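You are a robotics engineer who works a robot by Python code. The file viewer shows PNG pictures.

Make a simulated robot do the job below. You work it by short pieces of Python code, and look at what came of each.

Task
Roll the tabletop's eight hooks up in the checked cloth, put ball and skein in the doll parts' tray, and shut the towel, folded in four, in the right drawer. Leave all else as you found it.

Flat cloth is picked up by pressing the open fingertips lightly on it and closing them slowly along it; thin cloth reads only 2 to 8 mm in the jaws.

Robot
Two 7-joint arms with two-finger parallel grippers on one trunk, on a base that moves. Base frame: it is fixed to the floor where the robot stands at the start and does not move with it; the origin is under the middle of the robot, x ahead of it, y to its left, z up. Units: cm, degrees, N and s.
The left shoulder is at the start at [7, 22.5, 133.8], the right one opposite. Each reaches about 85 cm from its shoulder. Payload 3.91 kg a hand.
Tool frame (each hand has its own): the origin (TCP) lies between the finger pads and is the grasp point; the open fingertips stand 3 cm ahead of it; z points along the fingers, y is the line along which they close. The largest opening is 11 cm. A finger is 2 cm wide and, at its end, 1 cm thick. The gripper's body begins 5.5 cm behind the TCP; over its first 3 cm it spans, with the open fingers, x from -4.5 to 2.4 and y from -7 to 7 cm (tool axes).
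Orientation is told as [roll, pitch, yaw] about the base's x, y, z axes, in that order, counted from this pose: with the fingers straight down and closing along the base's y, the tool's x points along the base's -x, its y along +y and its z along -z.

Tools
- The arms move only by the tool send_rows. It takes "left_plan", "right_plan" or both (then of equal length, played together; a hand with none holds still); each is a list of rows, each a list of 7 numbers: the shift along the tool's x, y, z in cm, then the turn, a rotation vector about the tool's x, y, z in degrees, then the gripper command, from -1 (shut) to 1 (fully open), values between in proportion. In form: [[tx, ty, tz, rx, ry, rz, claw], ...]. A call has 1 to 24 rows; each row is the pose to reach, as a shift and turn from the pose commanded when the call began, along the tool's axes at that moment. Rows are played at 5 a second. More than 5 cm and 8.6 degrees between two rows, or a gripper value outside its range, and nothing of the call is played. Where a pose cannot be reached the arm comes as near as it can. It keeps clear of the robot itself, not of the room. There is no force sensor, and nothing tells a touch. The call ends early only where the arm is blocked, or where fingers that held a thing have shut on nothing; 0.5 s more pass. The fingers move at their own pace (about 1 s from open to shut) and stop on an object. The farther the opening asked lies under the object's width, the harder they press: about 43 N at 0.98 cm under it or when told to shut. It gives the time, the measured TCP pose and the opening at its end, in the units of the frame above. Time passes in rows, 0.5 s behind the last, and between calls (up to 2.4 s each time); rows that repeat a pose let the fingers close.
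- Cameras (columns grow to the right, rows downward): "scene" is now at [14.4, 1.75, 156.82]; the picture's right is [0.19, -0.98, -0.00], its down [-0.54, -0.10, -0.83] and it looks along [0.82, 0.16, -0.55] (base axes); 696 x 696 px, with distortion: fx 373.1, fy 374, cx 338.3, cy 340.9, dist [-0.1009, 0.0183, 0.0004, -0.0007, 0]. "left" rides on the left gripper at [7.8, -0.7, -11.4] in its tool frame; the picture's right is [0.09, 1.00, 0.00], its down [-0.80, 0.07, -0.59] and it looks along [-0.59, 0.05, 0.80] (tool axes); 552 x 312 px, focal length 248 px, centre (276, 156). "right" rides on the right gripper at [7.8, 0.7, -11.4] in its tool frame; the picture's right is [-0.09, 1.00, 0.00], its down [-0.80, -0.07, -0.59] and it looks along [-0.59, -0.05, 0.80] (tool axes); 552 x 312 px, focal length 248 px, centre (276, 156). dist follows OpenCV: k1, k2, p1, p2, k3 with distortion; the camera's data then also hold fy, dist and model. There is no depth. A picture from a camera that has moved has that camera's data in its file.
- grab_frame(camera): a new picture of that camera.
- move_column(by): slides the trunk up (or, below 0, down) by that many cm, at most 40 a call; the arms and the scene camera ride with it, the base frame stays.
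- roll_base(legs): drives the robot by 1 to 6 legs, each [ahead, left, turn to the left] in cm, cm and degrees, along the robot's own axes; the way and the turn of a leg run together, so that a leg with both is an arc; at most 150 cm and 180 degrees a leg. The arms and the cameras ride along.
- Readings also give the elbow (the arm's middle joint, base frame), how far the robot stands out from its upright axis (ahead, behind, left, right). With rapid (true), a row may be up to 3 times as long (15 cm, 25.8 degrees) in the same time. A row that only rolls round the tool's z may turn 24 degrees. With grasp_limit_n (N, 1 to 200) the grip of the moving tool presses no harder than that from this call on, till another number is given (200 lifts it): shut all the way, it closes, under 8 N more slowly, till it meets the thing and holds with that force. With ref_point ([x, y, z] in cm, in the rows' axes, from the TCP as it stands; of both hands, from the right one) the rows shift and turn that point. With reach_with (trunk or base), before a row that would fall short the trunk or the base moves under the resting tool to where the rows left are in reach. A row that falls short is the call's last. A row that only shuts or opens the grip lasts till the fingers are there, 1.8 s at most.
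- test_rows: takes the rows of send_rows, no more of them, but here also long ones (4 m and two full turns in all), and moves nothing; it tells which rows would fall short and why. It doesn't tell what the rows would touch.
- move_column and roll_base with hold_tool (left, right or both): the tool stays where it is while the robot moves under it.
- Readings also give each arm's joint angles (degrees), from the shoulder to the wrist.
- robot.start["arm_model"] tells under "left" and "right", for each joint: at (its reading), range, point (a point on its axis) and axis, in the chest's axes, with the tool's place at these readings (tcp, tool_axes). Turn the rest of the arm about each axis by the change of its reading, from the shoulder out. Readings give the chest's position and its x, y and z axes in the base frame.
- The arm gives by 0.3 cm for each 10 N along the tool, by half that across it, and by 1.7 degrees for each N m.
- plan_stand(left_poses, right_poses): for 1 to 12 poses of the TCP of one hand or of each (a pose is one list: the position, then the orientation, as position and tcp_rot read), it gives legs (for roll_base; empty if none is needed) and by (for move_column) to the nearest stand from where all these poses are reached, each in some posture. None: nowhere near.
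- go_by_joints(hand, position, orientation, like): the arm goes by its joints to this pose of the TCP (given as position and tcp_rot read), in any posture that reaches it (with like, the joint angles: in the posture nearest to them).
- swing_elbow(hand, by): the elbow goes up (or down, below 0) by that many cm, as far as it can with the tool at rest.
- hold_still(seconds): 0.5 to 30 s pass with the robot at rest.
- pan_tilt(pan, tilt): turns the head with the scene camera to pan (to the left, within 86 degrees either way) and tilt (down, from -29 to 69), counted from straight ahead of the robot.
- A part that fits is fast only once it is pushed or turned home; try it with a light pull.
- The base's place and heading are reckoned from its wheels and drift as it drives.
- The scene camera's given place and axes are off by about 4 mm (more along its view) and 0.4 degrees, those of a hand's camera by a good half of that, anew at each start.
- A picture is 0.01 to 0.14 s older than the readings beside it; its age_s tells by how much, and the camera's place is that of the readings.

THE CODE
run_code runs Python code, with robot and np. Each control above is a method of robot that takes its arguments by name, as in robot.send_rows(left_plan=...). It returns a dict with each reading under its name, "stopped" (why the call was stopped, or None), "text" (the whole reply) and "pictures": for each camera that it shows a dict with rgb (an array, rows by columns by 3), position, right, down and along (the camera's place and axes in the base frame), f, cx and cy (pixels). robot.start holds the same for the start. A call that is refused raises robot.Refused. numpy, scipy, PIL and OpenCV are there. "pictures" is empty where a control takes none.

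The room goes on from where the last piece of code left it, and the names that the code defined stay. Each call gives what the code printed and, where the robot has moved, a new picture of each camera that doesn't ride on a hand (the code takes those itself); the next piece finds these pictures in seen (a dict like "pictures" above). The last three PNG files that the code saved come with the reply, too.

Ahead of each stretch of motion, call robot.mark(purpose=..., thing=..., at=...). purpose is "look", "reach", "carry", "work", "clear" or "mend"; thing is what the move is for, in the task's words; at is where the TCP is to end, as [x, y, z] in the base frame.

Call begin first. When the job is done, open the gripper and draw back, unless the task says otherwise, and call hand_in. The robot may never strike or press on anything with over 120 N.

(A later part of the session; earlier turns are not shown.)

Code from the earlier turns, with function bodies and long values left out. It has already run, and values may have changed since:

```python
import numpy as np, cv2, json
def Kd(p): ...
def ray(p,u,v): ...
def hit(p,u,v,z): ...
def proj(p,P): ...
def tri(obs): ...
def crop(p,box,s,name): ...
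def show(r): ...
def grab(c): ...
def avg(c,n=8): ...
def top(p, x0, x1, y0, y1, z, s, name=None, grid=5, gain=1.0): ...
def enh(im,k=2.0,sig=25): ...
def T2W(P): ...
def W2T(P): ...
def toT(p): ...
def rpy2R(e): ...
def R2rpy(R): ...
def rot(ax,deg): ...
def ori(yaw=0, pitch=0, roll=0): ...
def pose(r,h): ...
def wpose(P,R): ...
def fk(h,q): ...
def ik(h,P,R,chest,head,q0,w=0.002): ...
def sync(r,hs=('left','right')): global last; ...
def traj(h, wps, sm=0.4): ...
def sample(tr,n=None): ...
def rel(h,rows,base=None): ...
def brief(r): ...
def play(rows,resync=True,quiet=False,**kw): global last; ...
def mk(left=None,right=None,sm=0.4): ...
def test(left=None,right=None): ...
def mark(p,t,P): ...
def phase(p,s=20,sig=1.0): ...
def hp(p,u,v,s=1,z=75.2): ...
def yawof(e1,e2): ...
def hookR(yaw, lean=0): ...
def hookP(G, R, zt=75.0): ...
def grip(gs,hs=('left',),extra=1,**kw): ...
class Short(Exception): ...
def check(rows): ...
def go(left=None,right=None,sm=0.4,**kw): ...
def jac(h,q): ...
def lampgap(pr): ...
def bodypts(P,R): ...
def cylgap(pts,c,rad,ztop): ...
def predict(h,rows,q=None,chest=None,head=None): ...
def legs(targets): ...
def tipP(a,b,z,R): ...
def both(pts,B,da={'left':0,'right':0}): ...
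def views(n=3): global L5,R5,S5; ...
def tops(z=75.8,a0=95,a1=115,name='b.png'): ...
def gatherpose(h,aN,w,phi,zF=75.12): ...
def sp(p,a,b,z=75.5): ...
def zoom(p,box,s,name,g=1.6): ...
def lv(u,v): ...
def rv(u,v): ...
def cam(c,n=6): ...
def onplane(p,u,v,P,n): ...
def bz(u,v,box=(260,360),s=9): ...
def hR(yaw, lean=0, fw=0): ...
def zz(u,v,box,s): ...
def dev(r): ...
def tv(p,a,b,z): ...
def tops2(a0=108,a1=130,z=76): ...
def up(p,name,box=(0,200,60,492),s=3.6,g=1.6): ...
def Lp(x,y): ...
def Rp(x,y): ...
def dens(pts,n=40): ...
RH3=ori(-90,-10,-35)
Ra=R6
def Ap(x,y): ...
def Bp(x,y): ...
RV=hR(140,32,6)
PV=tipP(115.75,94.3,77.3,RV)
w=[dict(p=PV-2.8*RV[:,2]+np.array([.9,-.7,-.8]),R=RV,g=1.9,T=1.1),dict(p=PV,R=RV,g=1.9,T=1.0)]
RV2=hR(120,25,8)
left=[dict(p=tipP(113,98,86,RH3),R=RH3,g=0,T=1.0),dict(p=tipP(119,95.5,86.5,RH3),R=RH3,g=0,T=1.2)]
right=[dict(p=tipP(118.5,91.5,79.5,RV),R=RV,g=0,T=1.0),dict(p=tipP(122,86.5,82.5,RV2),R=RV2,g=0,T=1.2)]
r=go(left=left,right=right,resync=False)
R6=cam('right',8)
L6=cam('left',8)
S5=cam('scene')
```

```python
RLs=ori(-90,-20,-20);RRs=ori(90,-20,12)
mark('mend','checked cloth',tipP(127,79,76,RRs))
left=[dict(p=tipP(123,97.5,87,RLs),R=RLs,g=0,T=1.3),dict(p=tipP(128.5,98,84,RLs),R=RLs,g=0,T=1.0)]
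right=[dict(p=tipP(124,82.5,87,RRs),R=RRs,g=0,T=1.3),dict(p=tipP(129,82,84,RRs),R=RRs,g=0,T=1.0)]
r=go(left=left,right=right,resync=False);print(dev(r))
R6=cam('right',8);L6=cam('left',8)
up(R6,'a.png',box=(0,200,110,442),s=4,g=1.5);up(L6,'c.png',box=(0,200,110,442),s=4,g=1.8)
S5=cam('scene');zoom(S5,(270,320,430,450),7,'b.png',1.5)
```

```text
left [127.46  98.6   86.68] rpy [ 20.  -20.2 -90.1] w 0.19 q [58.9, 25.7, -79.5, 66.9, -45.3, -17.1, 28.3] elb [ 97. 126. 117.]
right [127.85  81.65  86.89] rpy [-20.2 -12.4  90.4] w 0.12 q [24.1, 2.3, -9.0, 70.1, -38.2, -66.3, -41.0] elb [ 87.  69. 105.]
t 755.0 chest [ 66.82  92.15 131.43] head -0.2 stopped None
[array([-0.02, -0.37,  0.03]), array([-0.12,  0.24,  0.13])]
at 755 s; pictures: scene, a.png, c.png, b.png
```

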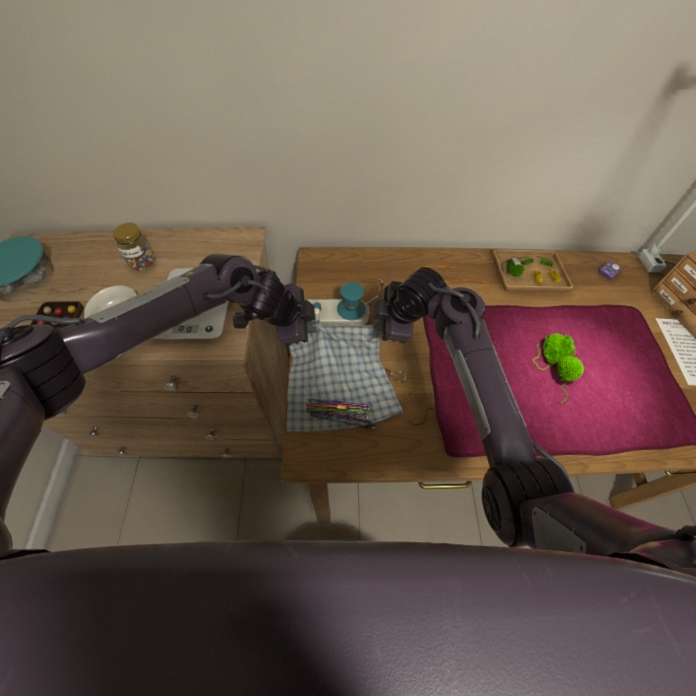

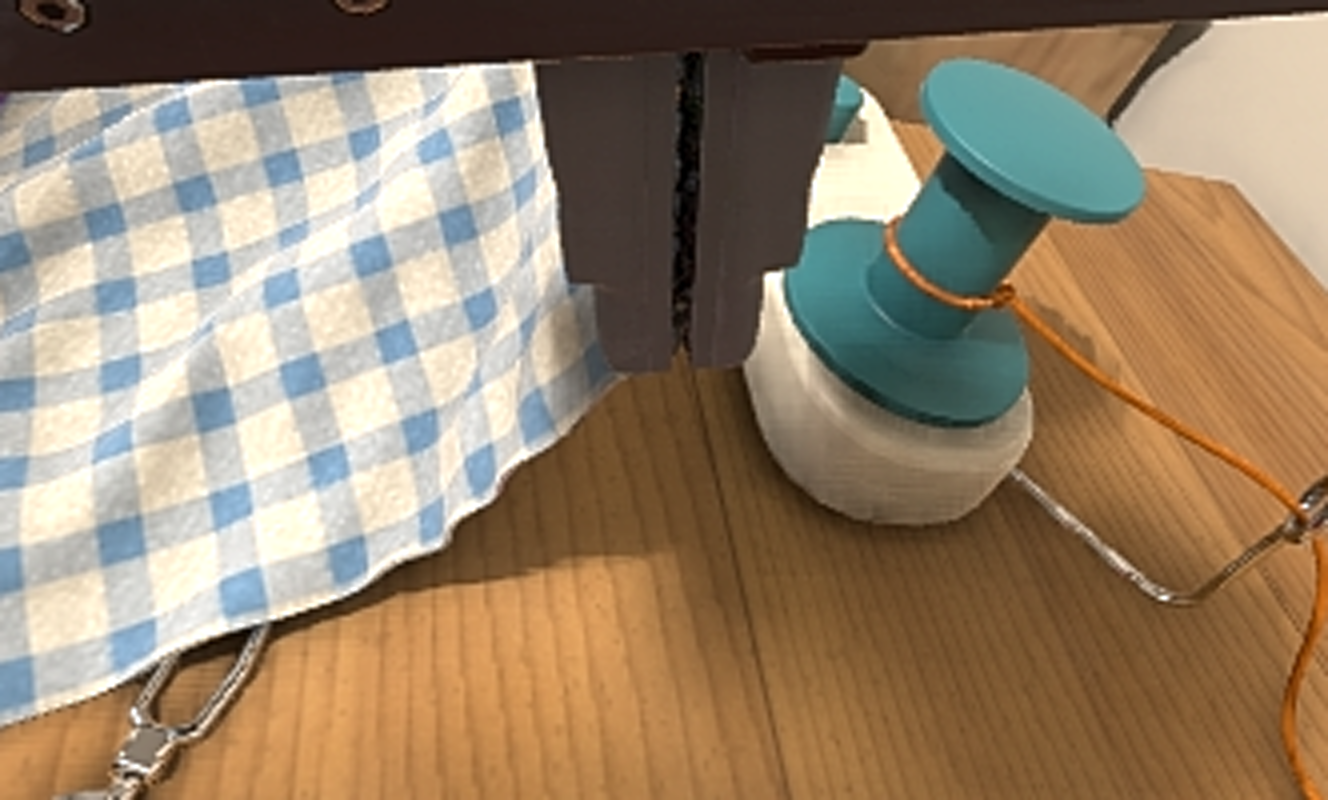

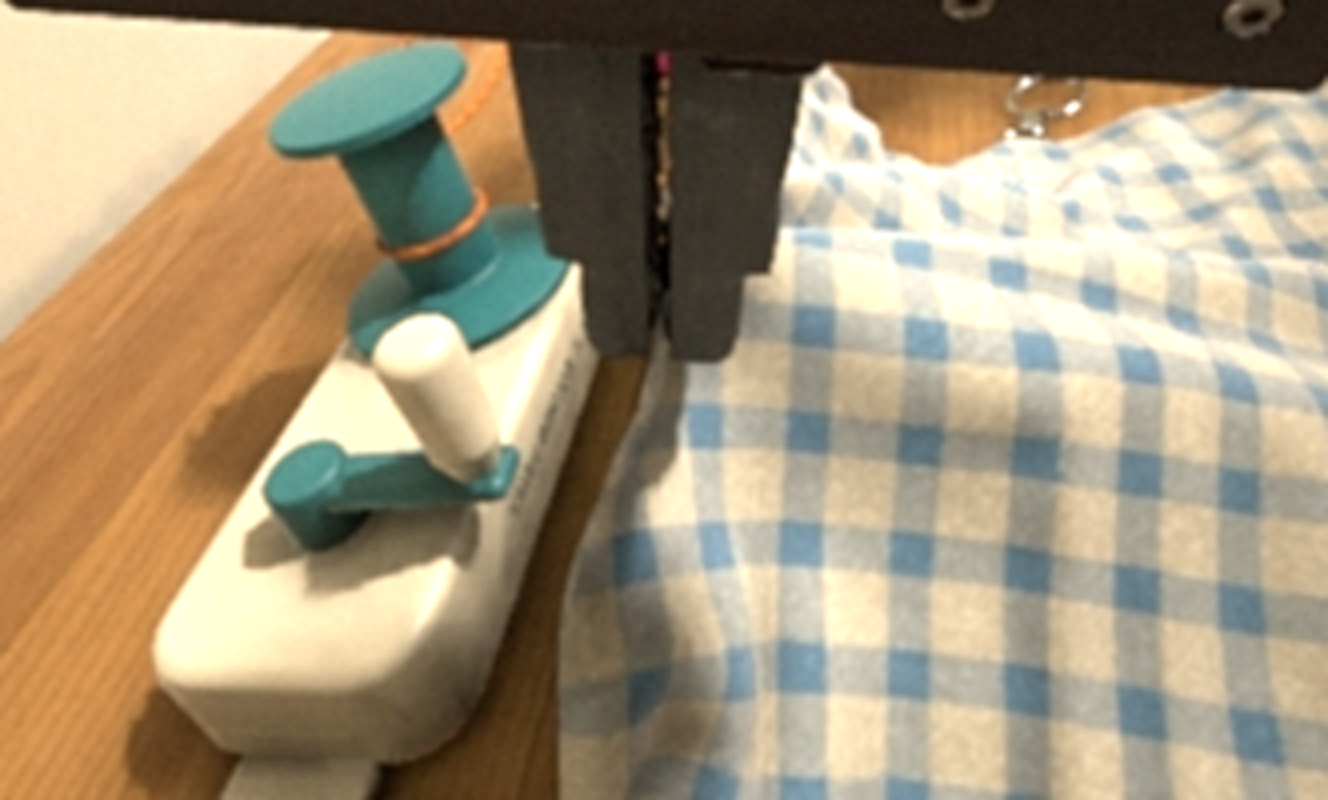

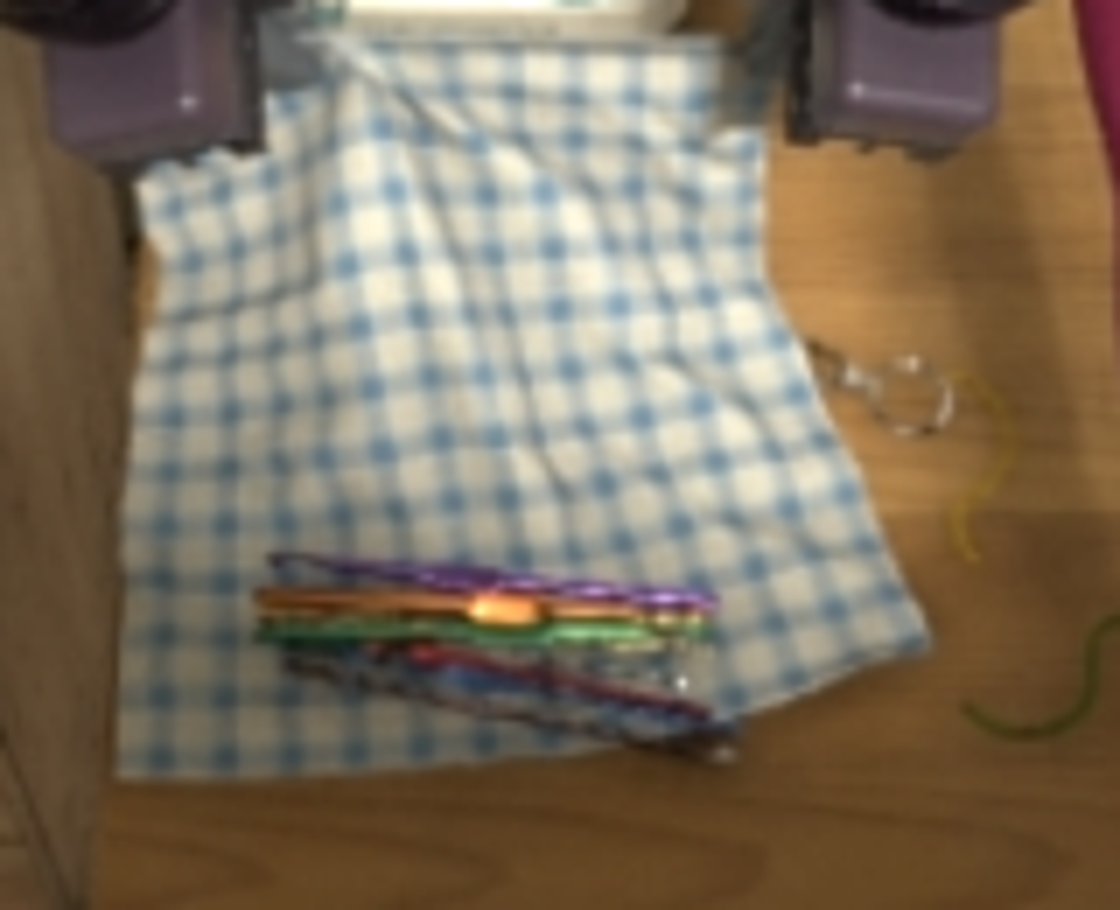

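```python
RLs2=ori(-90,-25,-10);RRs2=ori(90,-25,8)
PL=tipP(127.6,94.6,76.3,RLs2);PR=tipP(129,79.7,76.2,RRs2)
left=[dict(p=tipP(128.3,96,80,RLs),R=RLs,g=0,T=.8),dict(p=PL,R=RLs2,g=0,T=.8)]
right=[dict(p=tipP(129,80.9,80,RRs),R=RRs,g=0,T=.8),dict(p=PR,R=RRs2,g=0,T=.8)]
r=go(left=left,right=right,resync=False,quiet=True);print(dev(r))
mark('reach','checked cloth',[110,80,86])
RLn=ori(-90,-15,-4);RRn=ori(90,-15,4)
left=[dict(p=PL+[0,0,.2],R=RLs2,g=2.2,T=.8),dict(p=PL+[0,0,4],R=RLs2,g=2.6,T=.6),dict(p=tipP(108.5,101,83,RLn),R=RLn,g=2.6,T=1.8)]
right=[dict(p=PR+[0,0,.2],R=RRs2,g=2.2,T=.8),dict(p=PR+[0,0,4],R=RRs2,g=2.6,T=.6),dict(p=tipP(112,80,83,RRn),R=RRn,g=2.6,T=1.8)]
r=go(left=left,right=right,resync=False)
views();tops2(102,124,75.4)
```

```text
[array([0.03, 0.01, 0.02]), array([-0.11,  0.04,  0.08])]
left [107.67 101.23  85.96] rpy [ 15.2  -4.  -90. ] w 2.57 q [51.4, 37.6, -83.6, 104.3, -63.9, -44.3, 52.6] elb [ 93. 131. 116.]
right [111.13  79.86  85.95] rpy [-15.   -3.9  90. ] w 2.54 q [-3.6, 5.9, -11.0, 103.4, -39.2, -81.1, -37.8] elb [ 73.  67. 102.]
t 763.9 chest [ 66.62  92.15 131.5 ] head -0.2 stopped None
at 764 s; pictures: scene, a.png, b.png, c.png
```

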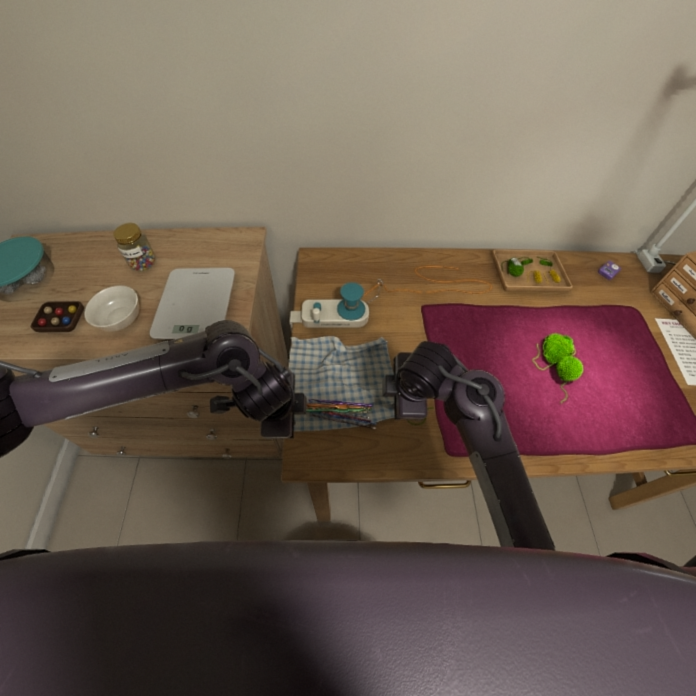

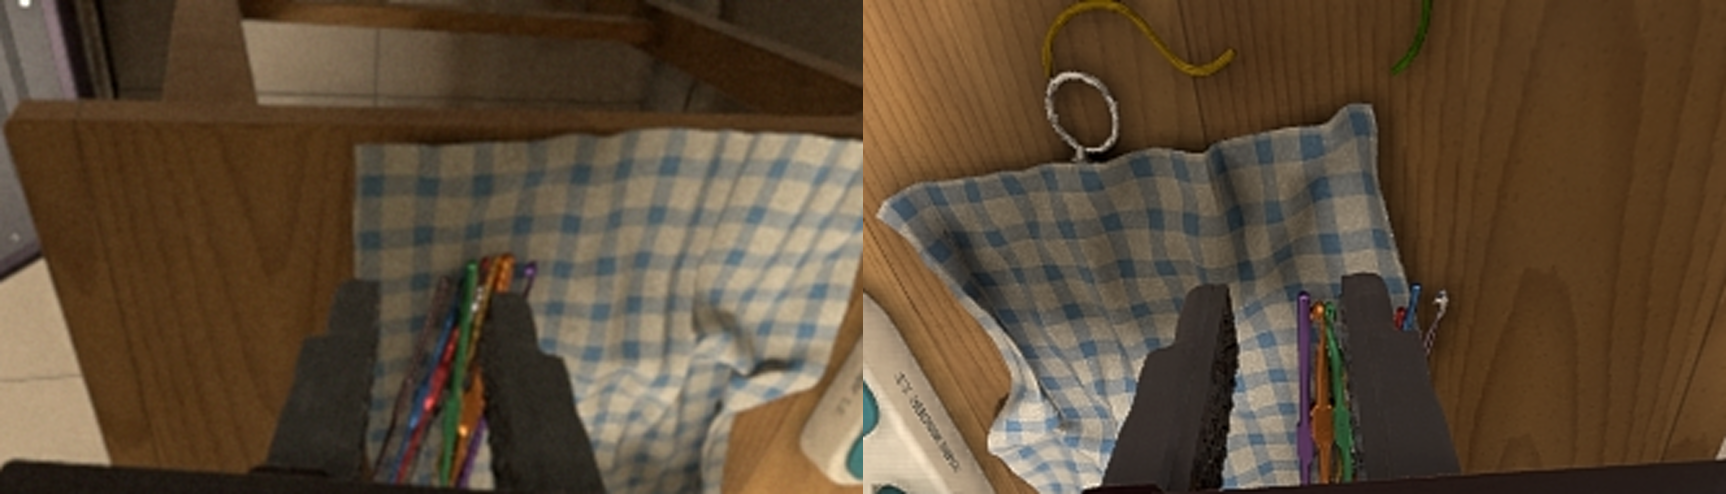

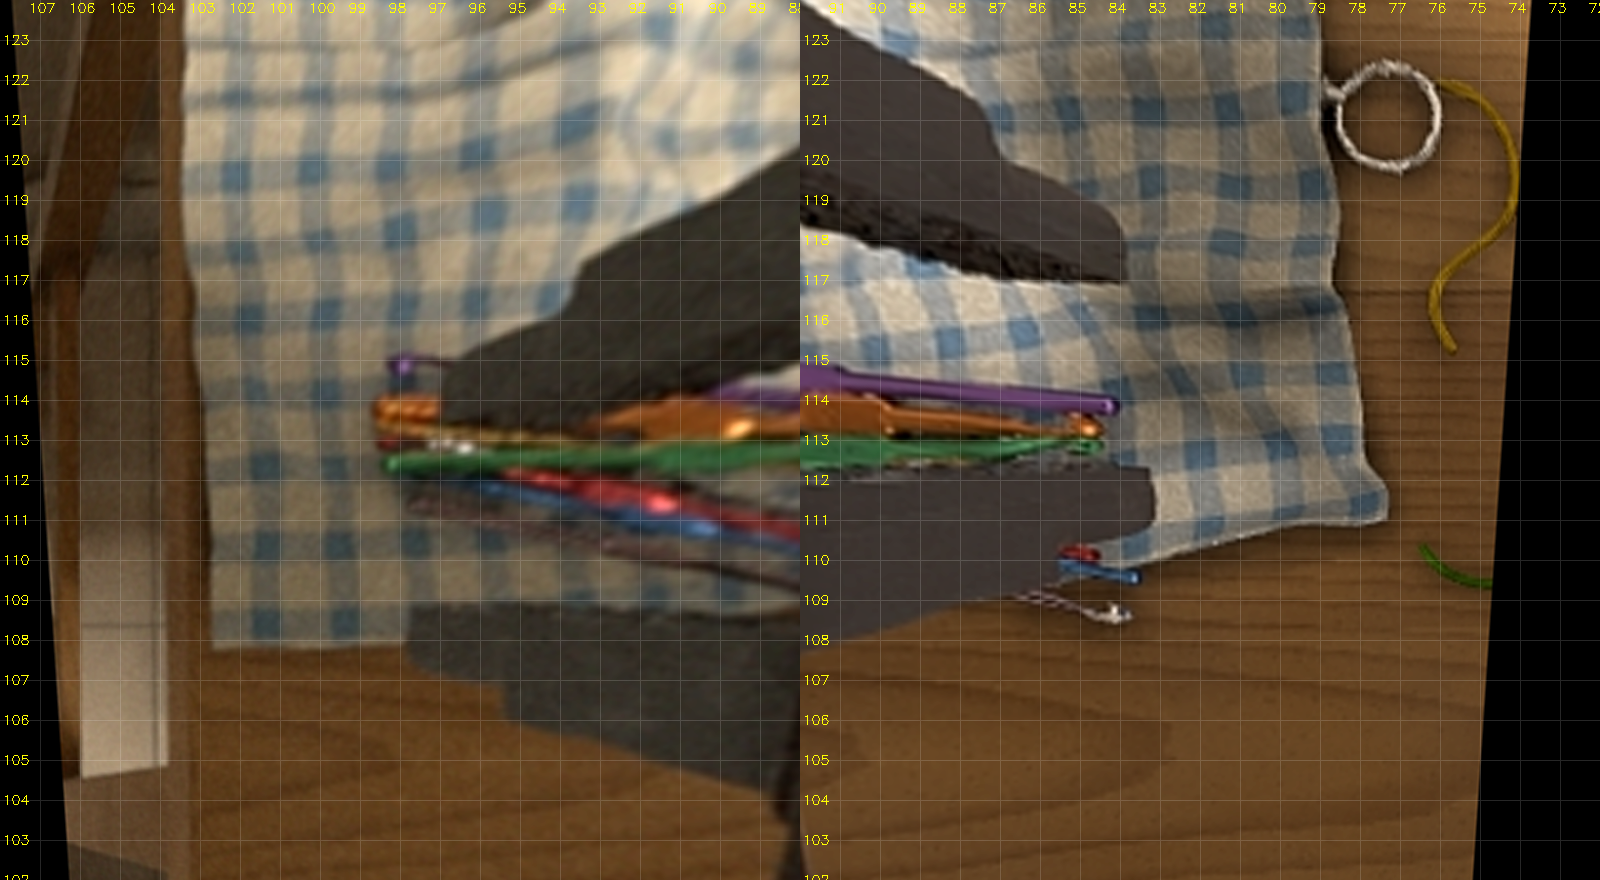

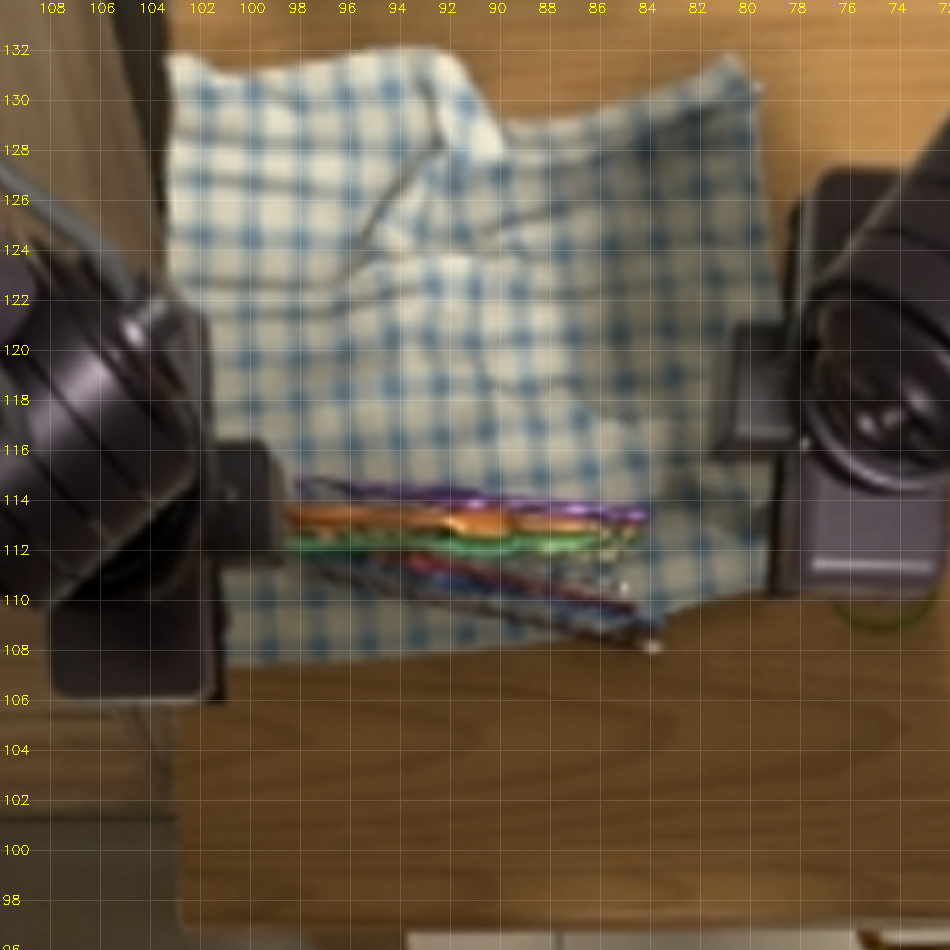

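```python
r=robot.swing_elbow(hand='right',by=5);last=r;brief(r)
RLn=ori(-90,-3,0);RRn=ori(97,-3,0)
PL=tipP(108.7,101.3,75.15,RLn);PR=tipP(111.8,78.9,75.15,RRn)
mark('reach','checked cloth',PR)
left=[dict(p=PL+[0,0,2],R=RLn,g=2.6,T=.9),dict(p=PL,R=RLn,g=2.6,T=.7)]
right=[dict(p=PR+[0,0,2],R=RRn,g=2.6,T=.9),dict(p=PR,R=RRn,g=2.6,T=.7)]
r=go(left=left,right=right,resync=False);print(dev(r))
views()
```

```text
left [107.69 101.19  85.91] rpy [ 15.2  -4.  -90. ] w 2.57 q [51.4, 37.6, -83.6, 104.4, -63.9, -44.4, 52.6] elb [ 93. 131. 116.]
right [111.14  79.78  85.95] rpy [-15.   -3.8  89.9] w 2.54 q [17.2, 26.8, -33.5, 98.2, -74.0, -62.7, 20.1] elb [ 83.  57. 106.]
t 765.6 chest [ 66.67  92.11 131.43] head -0.2 stopped None
left [108.54 101.27  78.15] rpy [  3.1   0.1 -90.1] w 2.57 q [50.5, 26.5, -86.4, 81.1, -65.1, -34.2, 45.4] elb [ 95. 126. 114.]
right [111.55  78.86  78.21] rpy [-3.   0.3 96.8] w 2.54 q [24.5, 21.5, -39.7, 75.4, -72.0, -58.7, 7.0] elb [ 86.  60. 106.]
t 768.1 chest [ 66.71  92.1  131.39] head -0.2 stopped None
[array([-0.01, -0.03,  0.  ]), array([-0.09, -0.04,  0.06])]
at 768 s; pictures: scene, a.png, c.png
```

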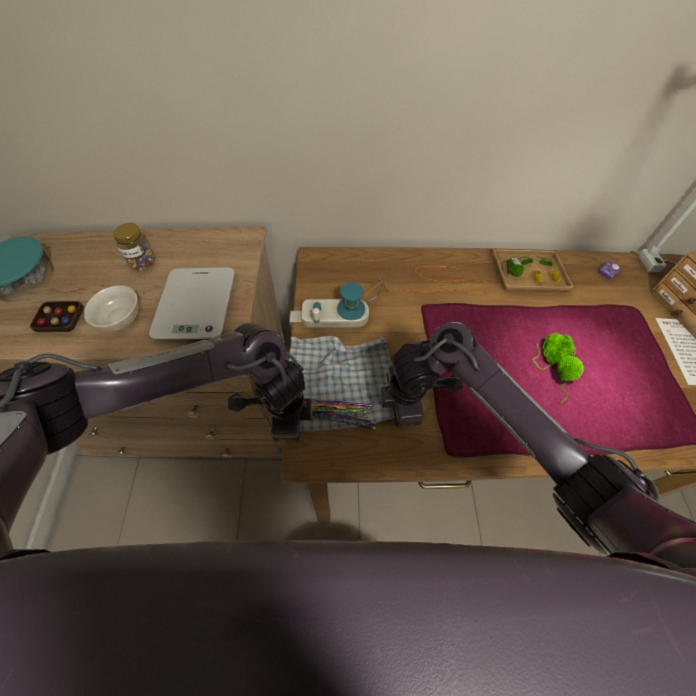

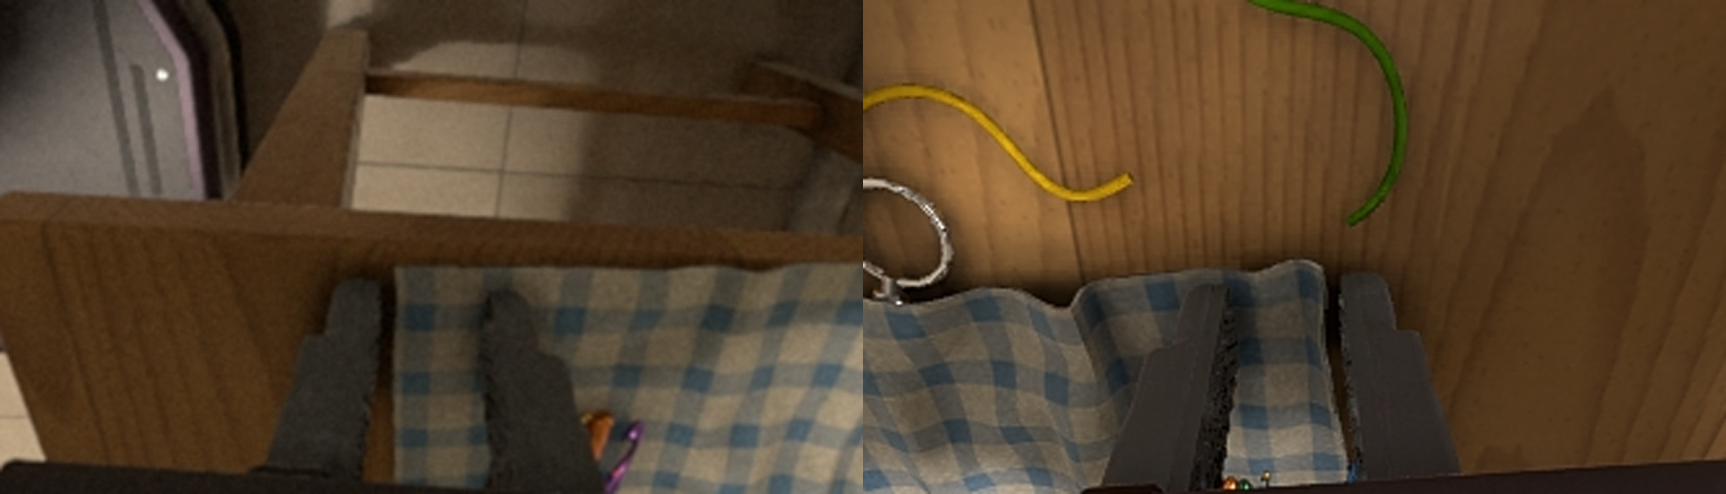

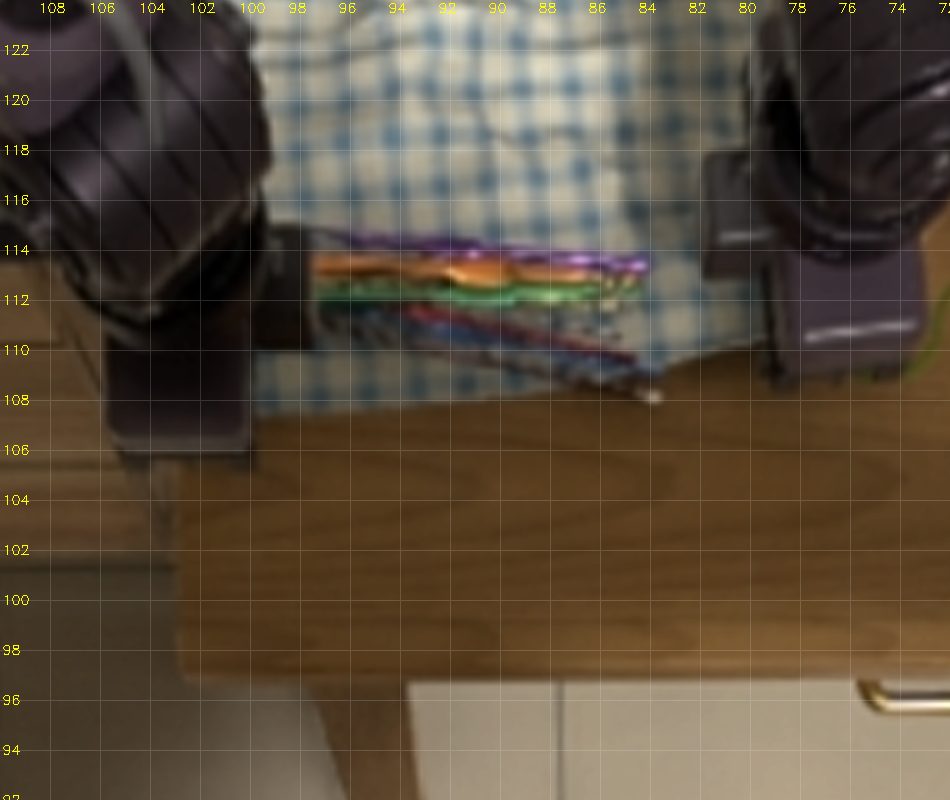

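```python
def close2(PL,RL,PR,RR,T=1.6,hs=('left','right')):
    w={h:[dict(p=P+[0,0,.01],R=R,g=0,T=T),dict(p=P,R=R,g=0,T=.4)] for h,P,R in(('left',PL,RL),('right',PR,RR)) if h in hs}
    r=go(**w,resync=False,quiet=True);print('closed',r['left_width'],r['right_width'],dev(r),r['t']);return r
r=close2(PL+[0,0,-.08],RLn,PR+[0,0,-.14],RRn)
mark('work','checked cloth',[107,90,81])
RL1=ori(-90,-8,0);RR1=ori(93,-8,0)
left=[dict(p=tipP(108.5,101.4,77.6,RL1),R=RL1,g=0,T=1.2)]
right=[dict(p=tipP(110.3,78.7,77.6,RR1),R=RR1,g=0,T=1.2)]
r=go(left=left,right=right,resync=False);print(dev(r))
views();zoom(S5,(270,330,430,450),7,'b.png',1.7)
```

```text
closed 0.22 0.15 [array([-0.02,  0.01,  0.07]), array([-0.06, -0.07,  0.1 ])] 787.0
left [108.08 101.41  80.66] rpy [  7.8   0.  -90. ] w 0.19 q [50.8, 30.2, -86.0, 89.9, -65.4, -39.3, 49.2] elb [ 94. 128. 114.]
right [109.82  78.7   80.59] rpy [-7.8  0.5 92.9] w 0.15 q [19.2, 25.2, -38.1, 87.5, -72.5, -62.0, 14.5] elb [ 84.  58. 106.]
t 789.1 chest [ 66.7   92.11 131.39] head -0.2 stopped None
[array([-0.01,  0.01,  0.09]), array([-0.06, -0.  ,  0.02])]
at 789 s; pictures: scene, a.png, c.png, b.png
```

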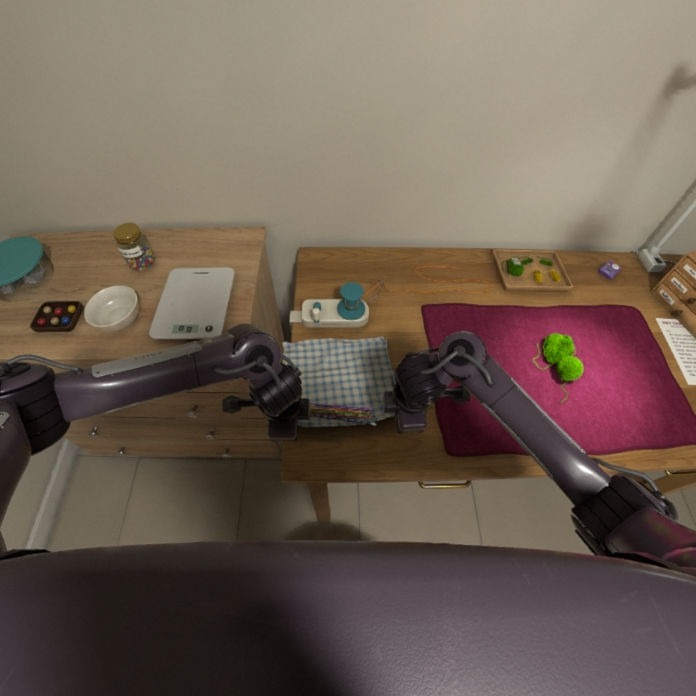

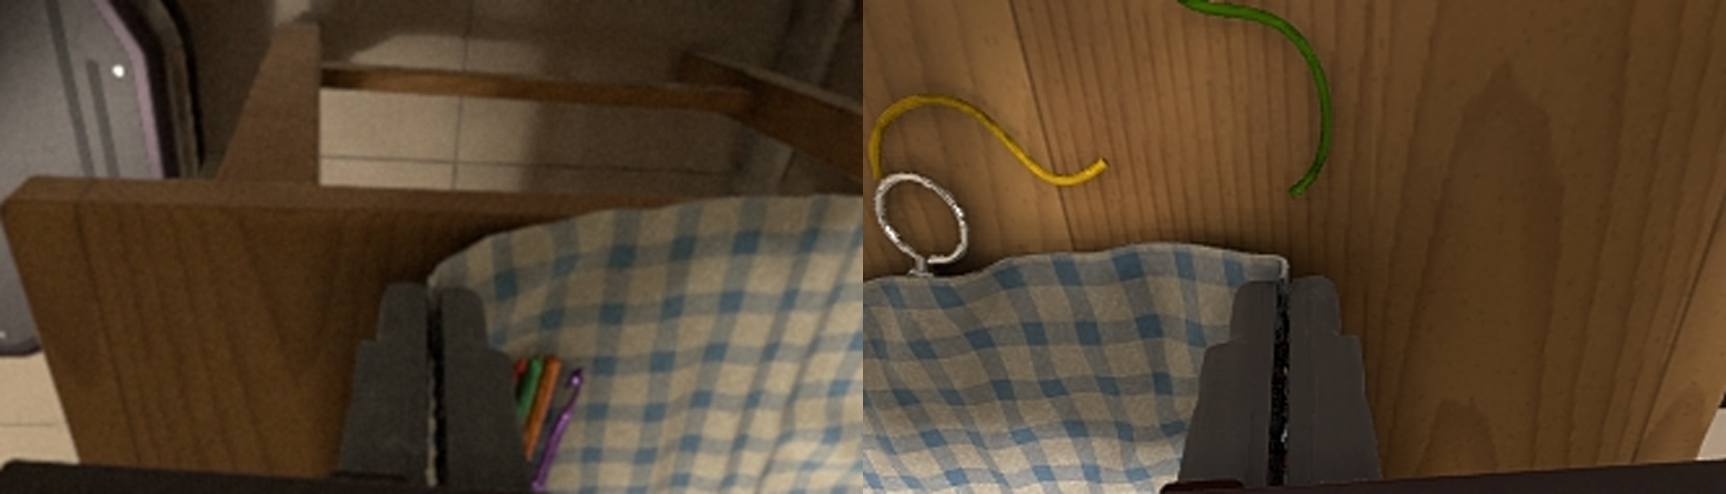

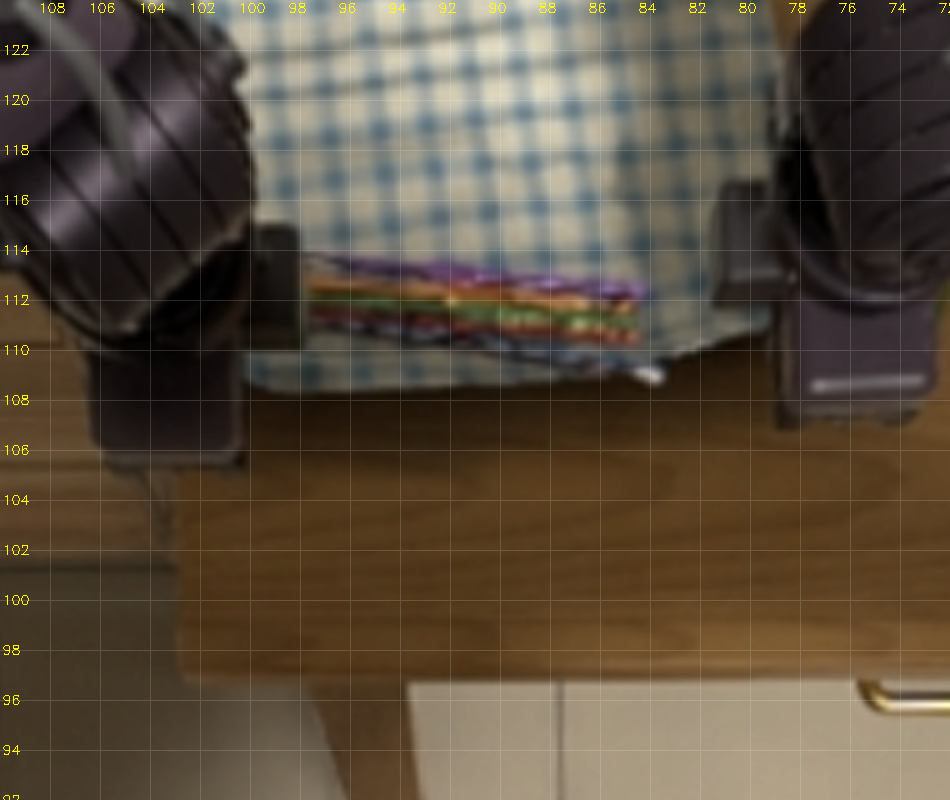

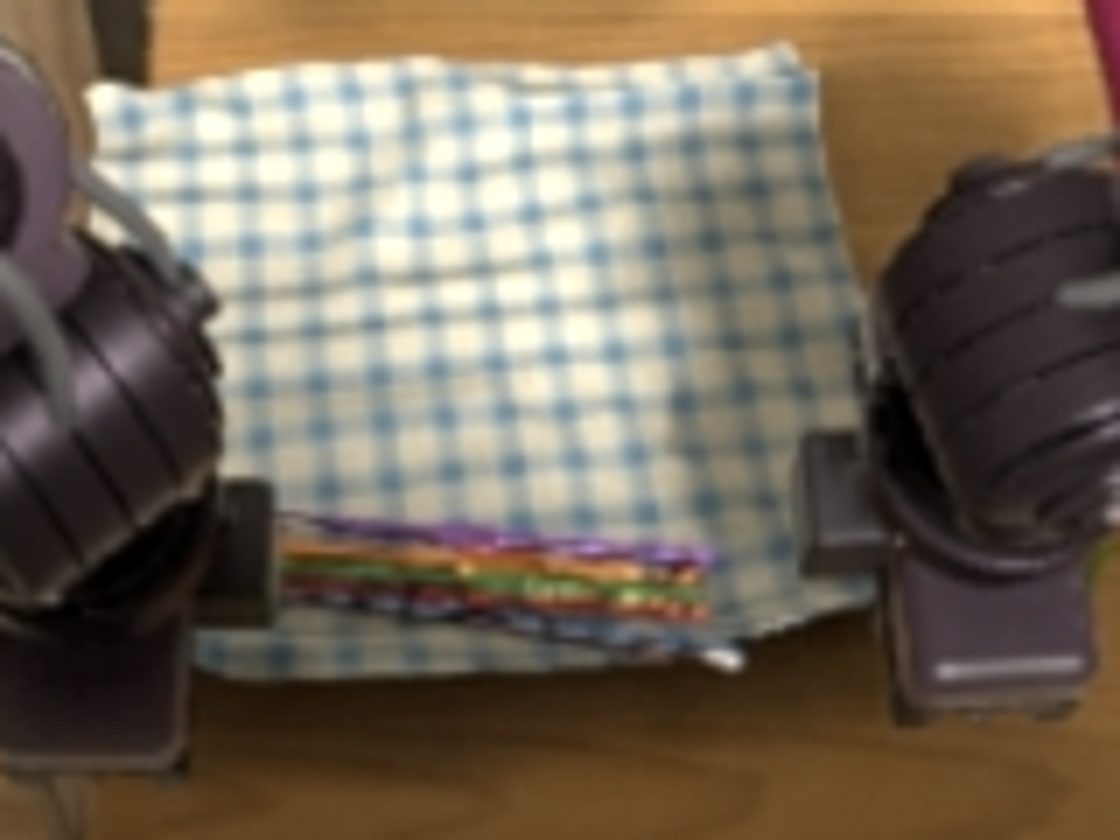

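```python
RL1=ori(-90,-15,0);RR1=ori(90,-15,0)
left=[dict(p=tipP(108.3,101.4,79.5,RL1),R=RL1,g=0,T=1.0),dict(p=tipP(105.3,100.9,80,RL1),R=RL1,g=0,T=1.2)]
right=[dict(p=tipP(109,78.4,79.9,RR1),R=RR1,g=0,T=1.0),dict(p=tipP(104.8,77.85,80.2,RR1),R=RR1,g=0,T=1.2)]
r=go(left=left,right=right,resync=False);print(dev(r))
views();zoom(S5,(270,330,430,450),7,'b.png',1.7)
```

```text
left [104.48 100.88  82.93] rpy [ 15.1   0.1 -90. ] w 0.19 q [48.7, 34.5, -87.6, 103.3, -64.0, -50.6, 55.2] elb [ 93. 130. 114.]
right [103.97  77.81  83.13] rpy [-14.9  -0.2  90.1] w 0.15 q [8.2, 36.5, -39.8, 108.4, -62.5, -64.7, 18.4] elb [ 78.  53. 107.]
t 792.2 chest [ 66.61  92.09 131.39] head -0.2 stopped None
[array([-0.04, -0.02,  0.03]), array([-0.06, -0.04,  0.03])]
at 792 s; pictures: scene, a.png, c.png, b.png
```

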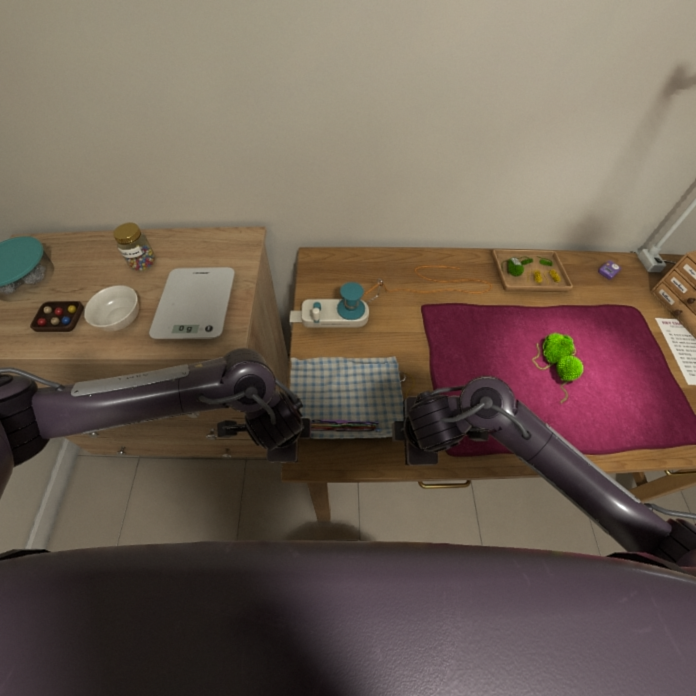

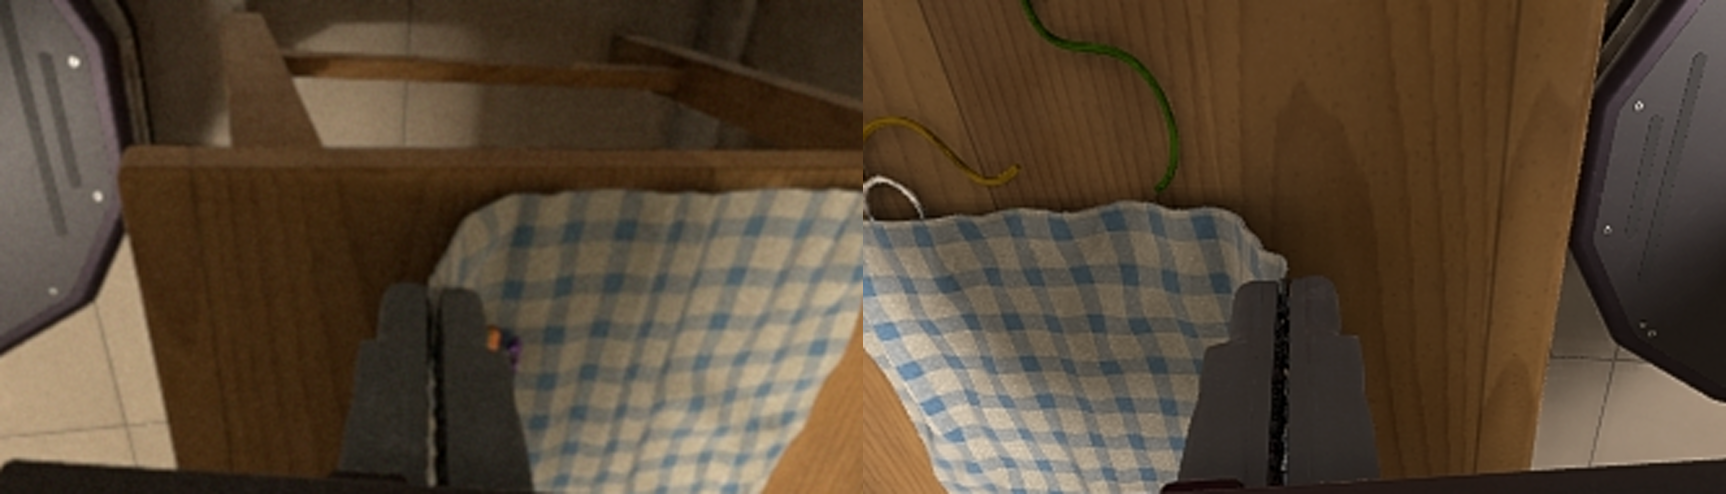

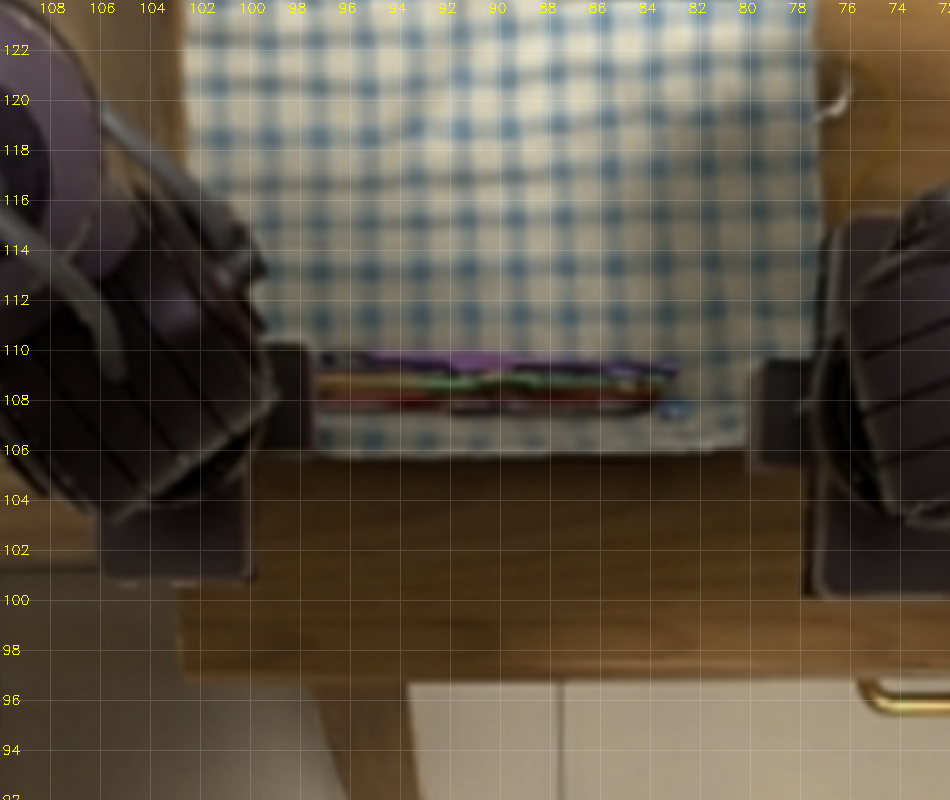

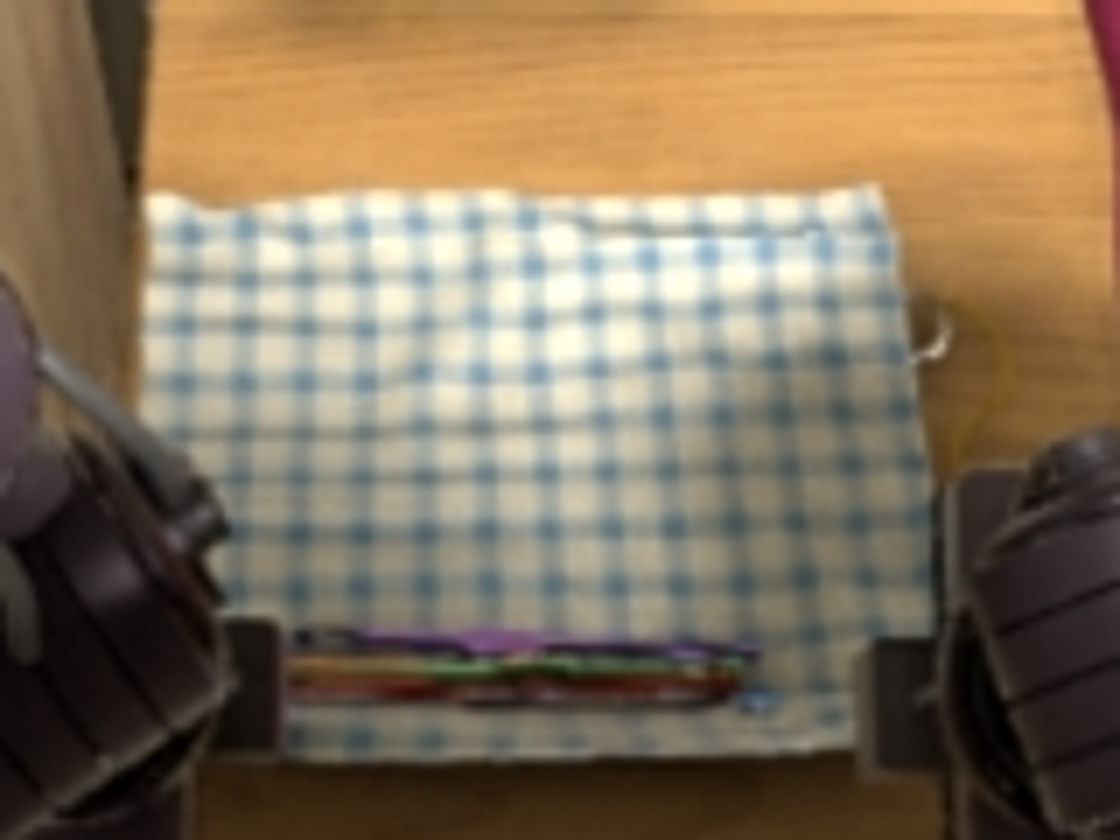

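```python
B={'left':100.9,'right':77.9}
mark('work','checked cloth',[112,90,79])
l,rr=both([dict(a=107.3,z=80.3,pit=-5,g=0,T=.7),dict(a=110,z=79.3,pit=10,g=0,T=.7),dict(a=111.8,z=77.4,pit=22,g=0,T=.7),dict(a=112.1,z=76.3,pit=25,g=0,T=.5)],B)
r=go(left=l,right=rr,resync=False);print(dev(r))
views();zoom(S5,(270,330,430,450),7,'b.png',1.7)
```

```text
left [113.62 100.75  78.97] rpy [-24.8  -0.1 -90. ] w 0.19 q [66.1, -10.6, -133.0, 20.1, -72.8, 40.2, 36.7] elb [ 99. 108. 118.]
right [113.65  77.91  78.83] rpy [24.7  0.  90. ] w 0.15 q [62.4, -4.7, -108.0, 11.7, -83.1, 16.7, 18.0] elb [ 99.  74. 117.]
t 795.8 chest [ 66.86  92.03 131.45] head -0.2 stopped None
[array([ 0.25, -0.15, -0.05]), array([ 0.28,  0.01, -0.19])]
at 796 s; pictures: scene, a.png, c.png, b.png
```

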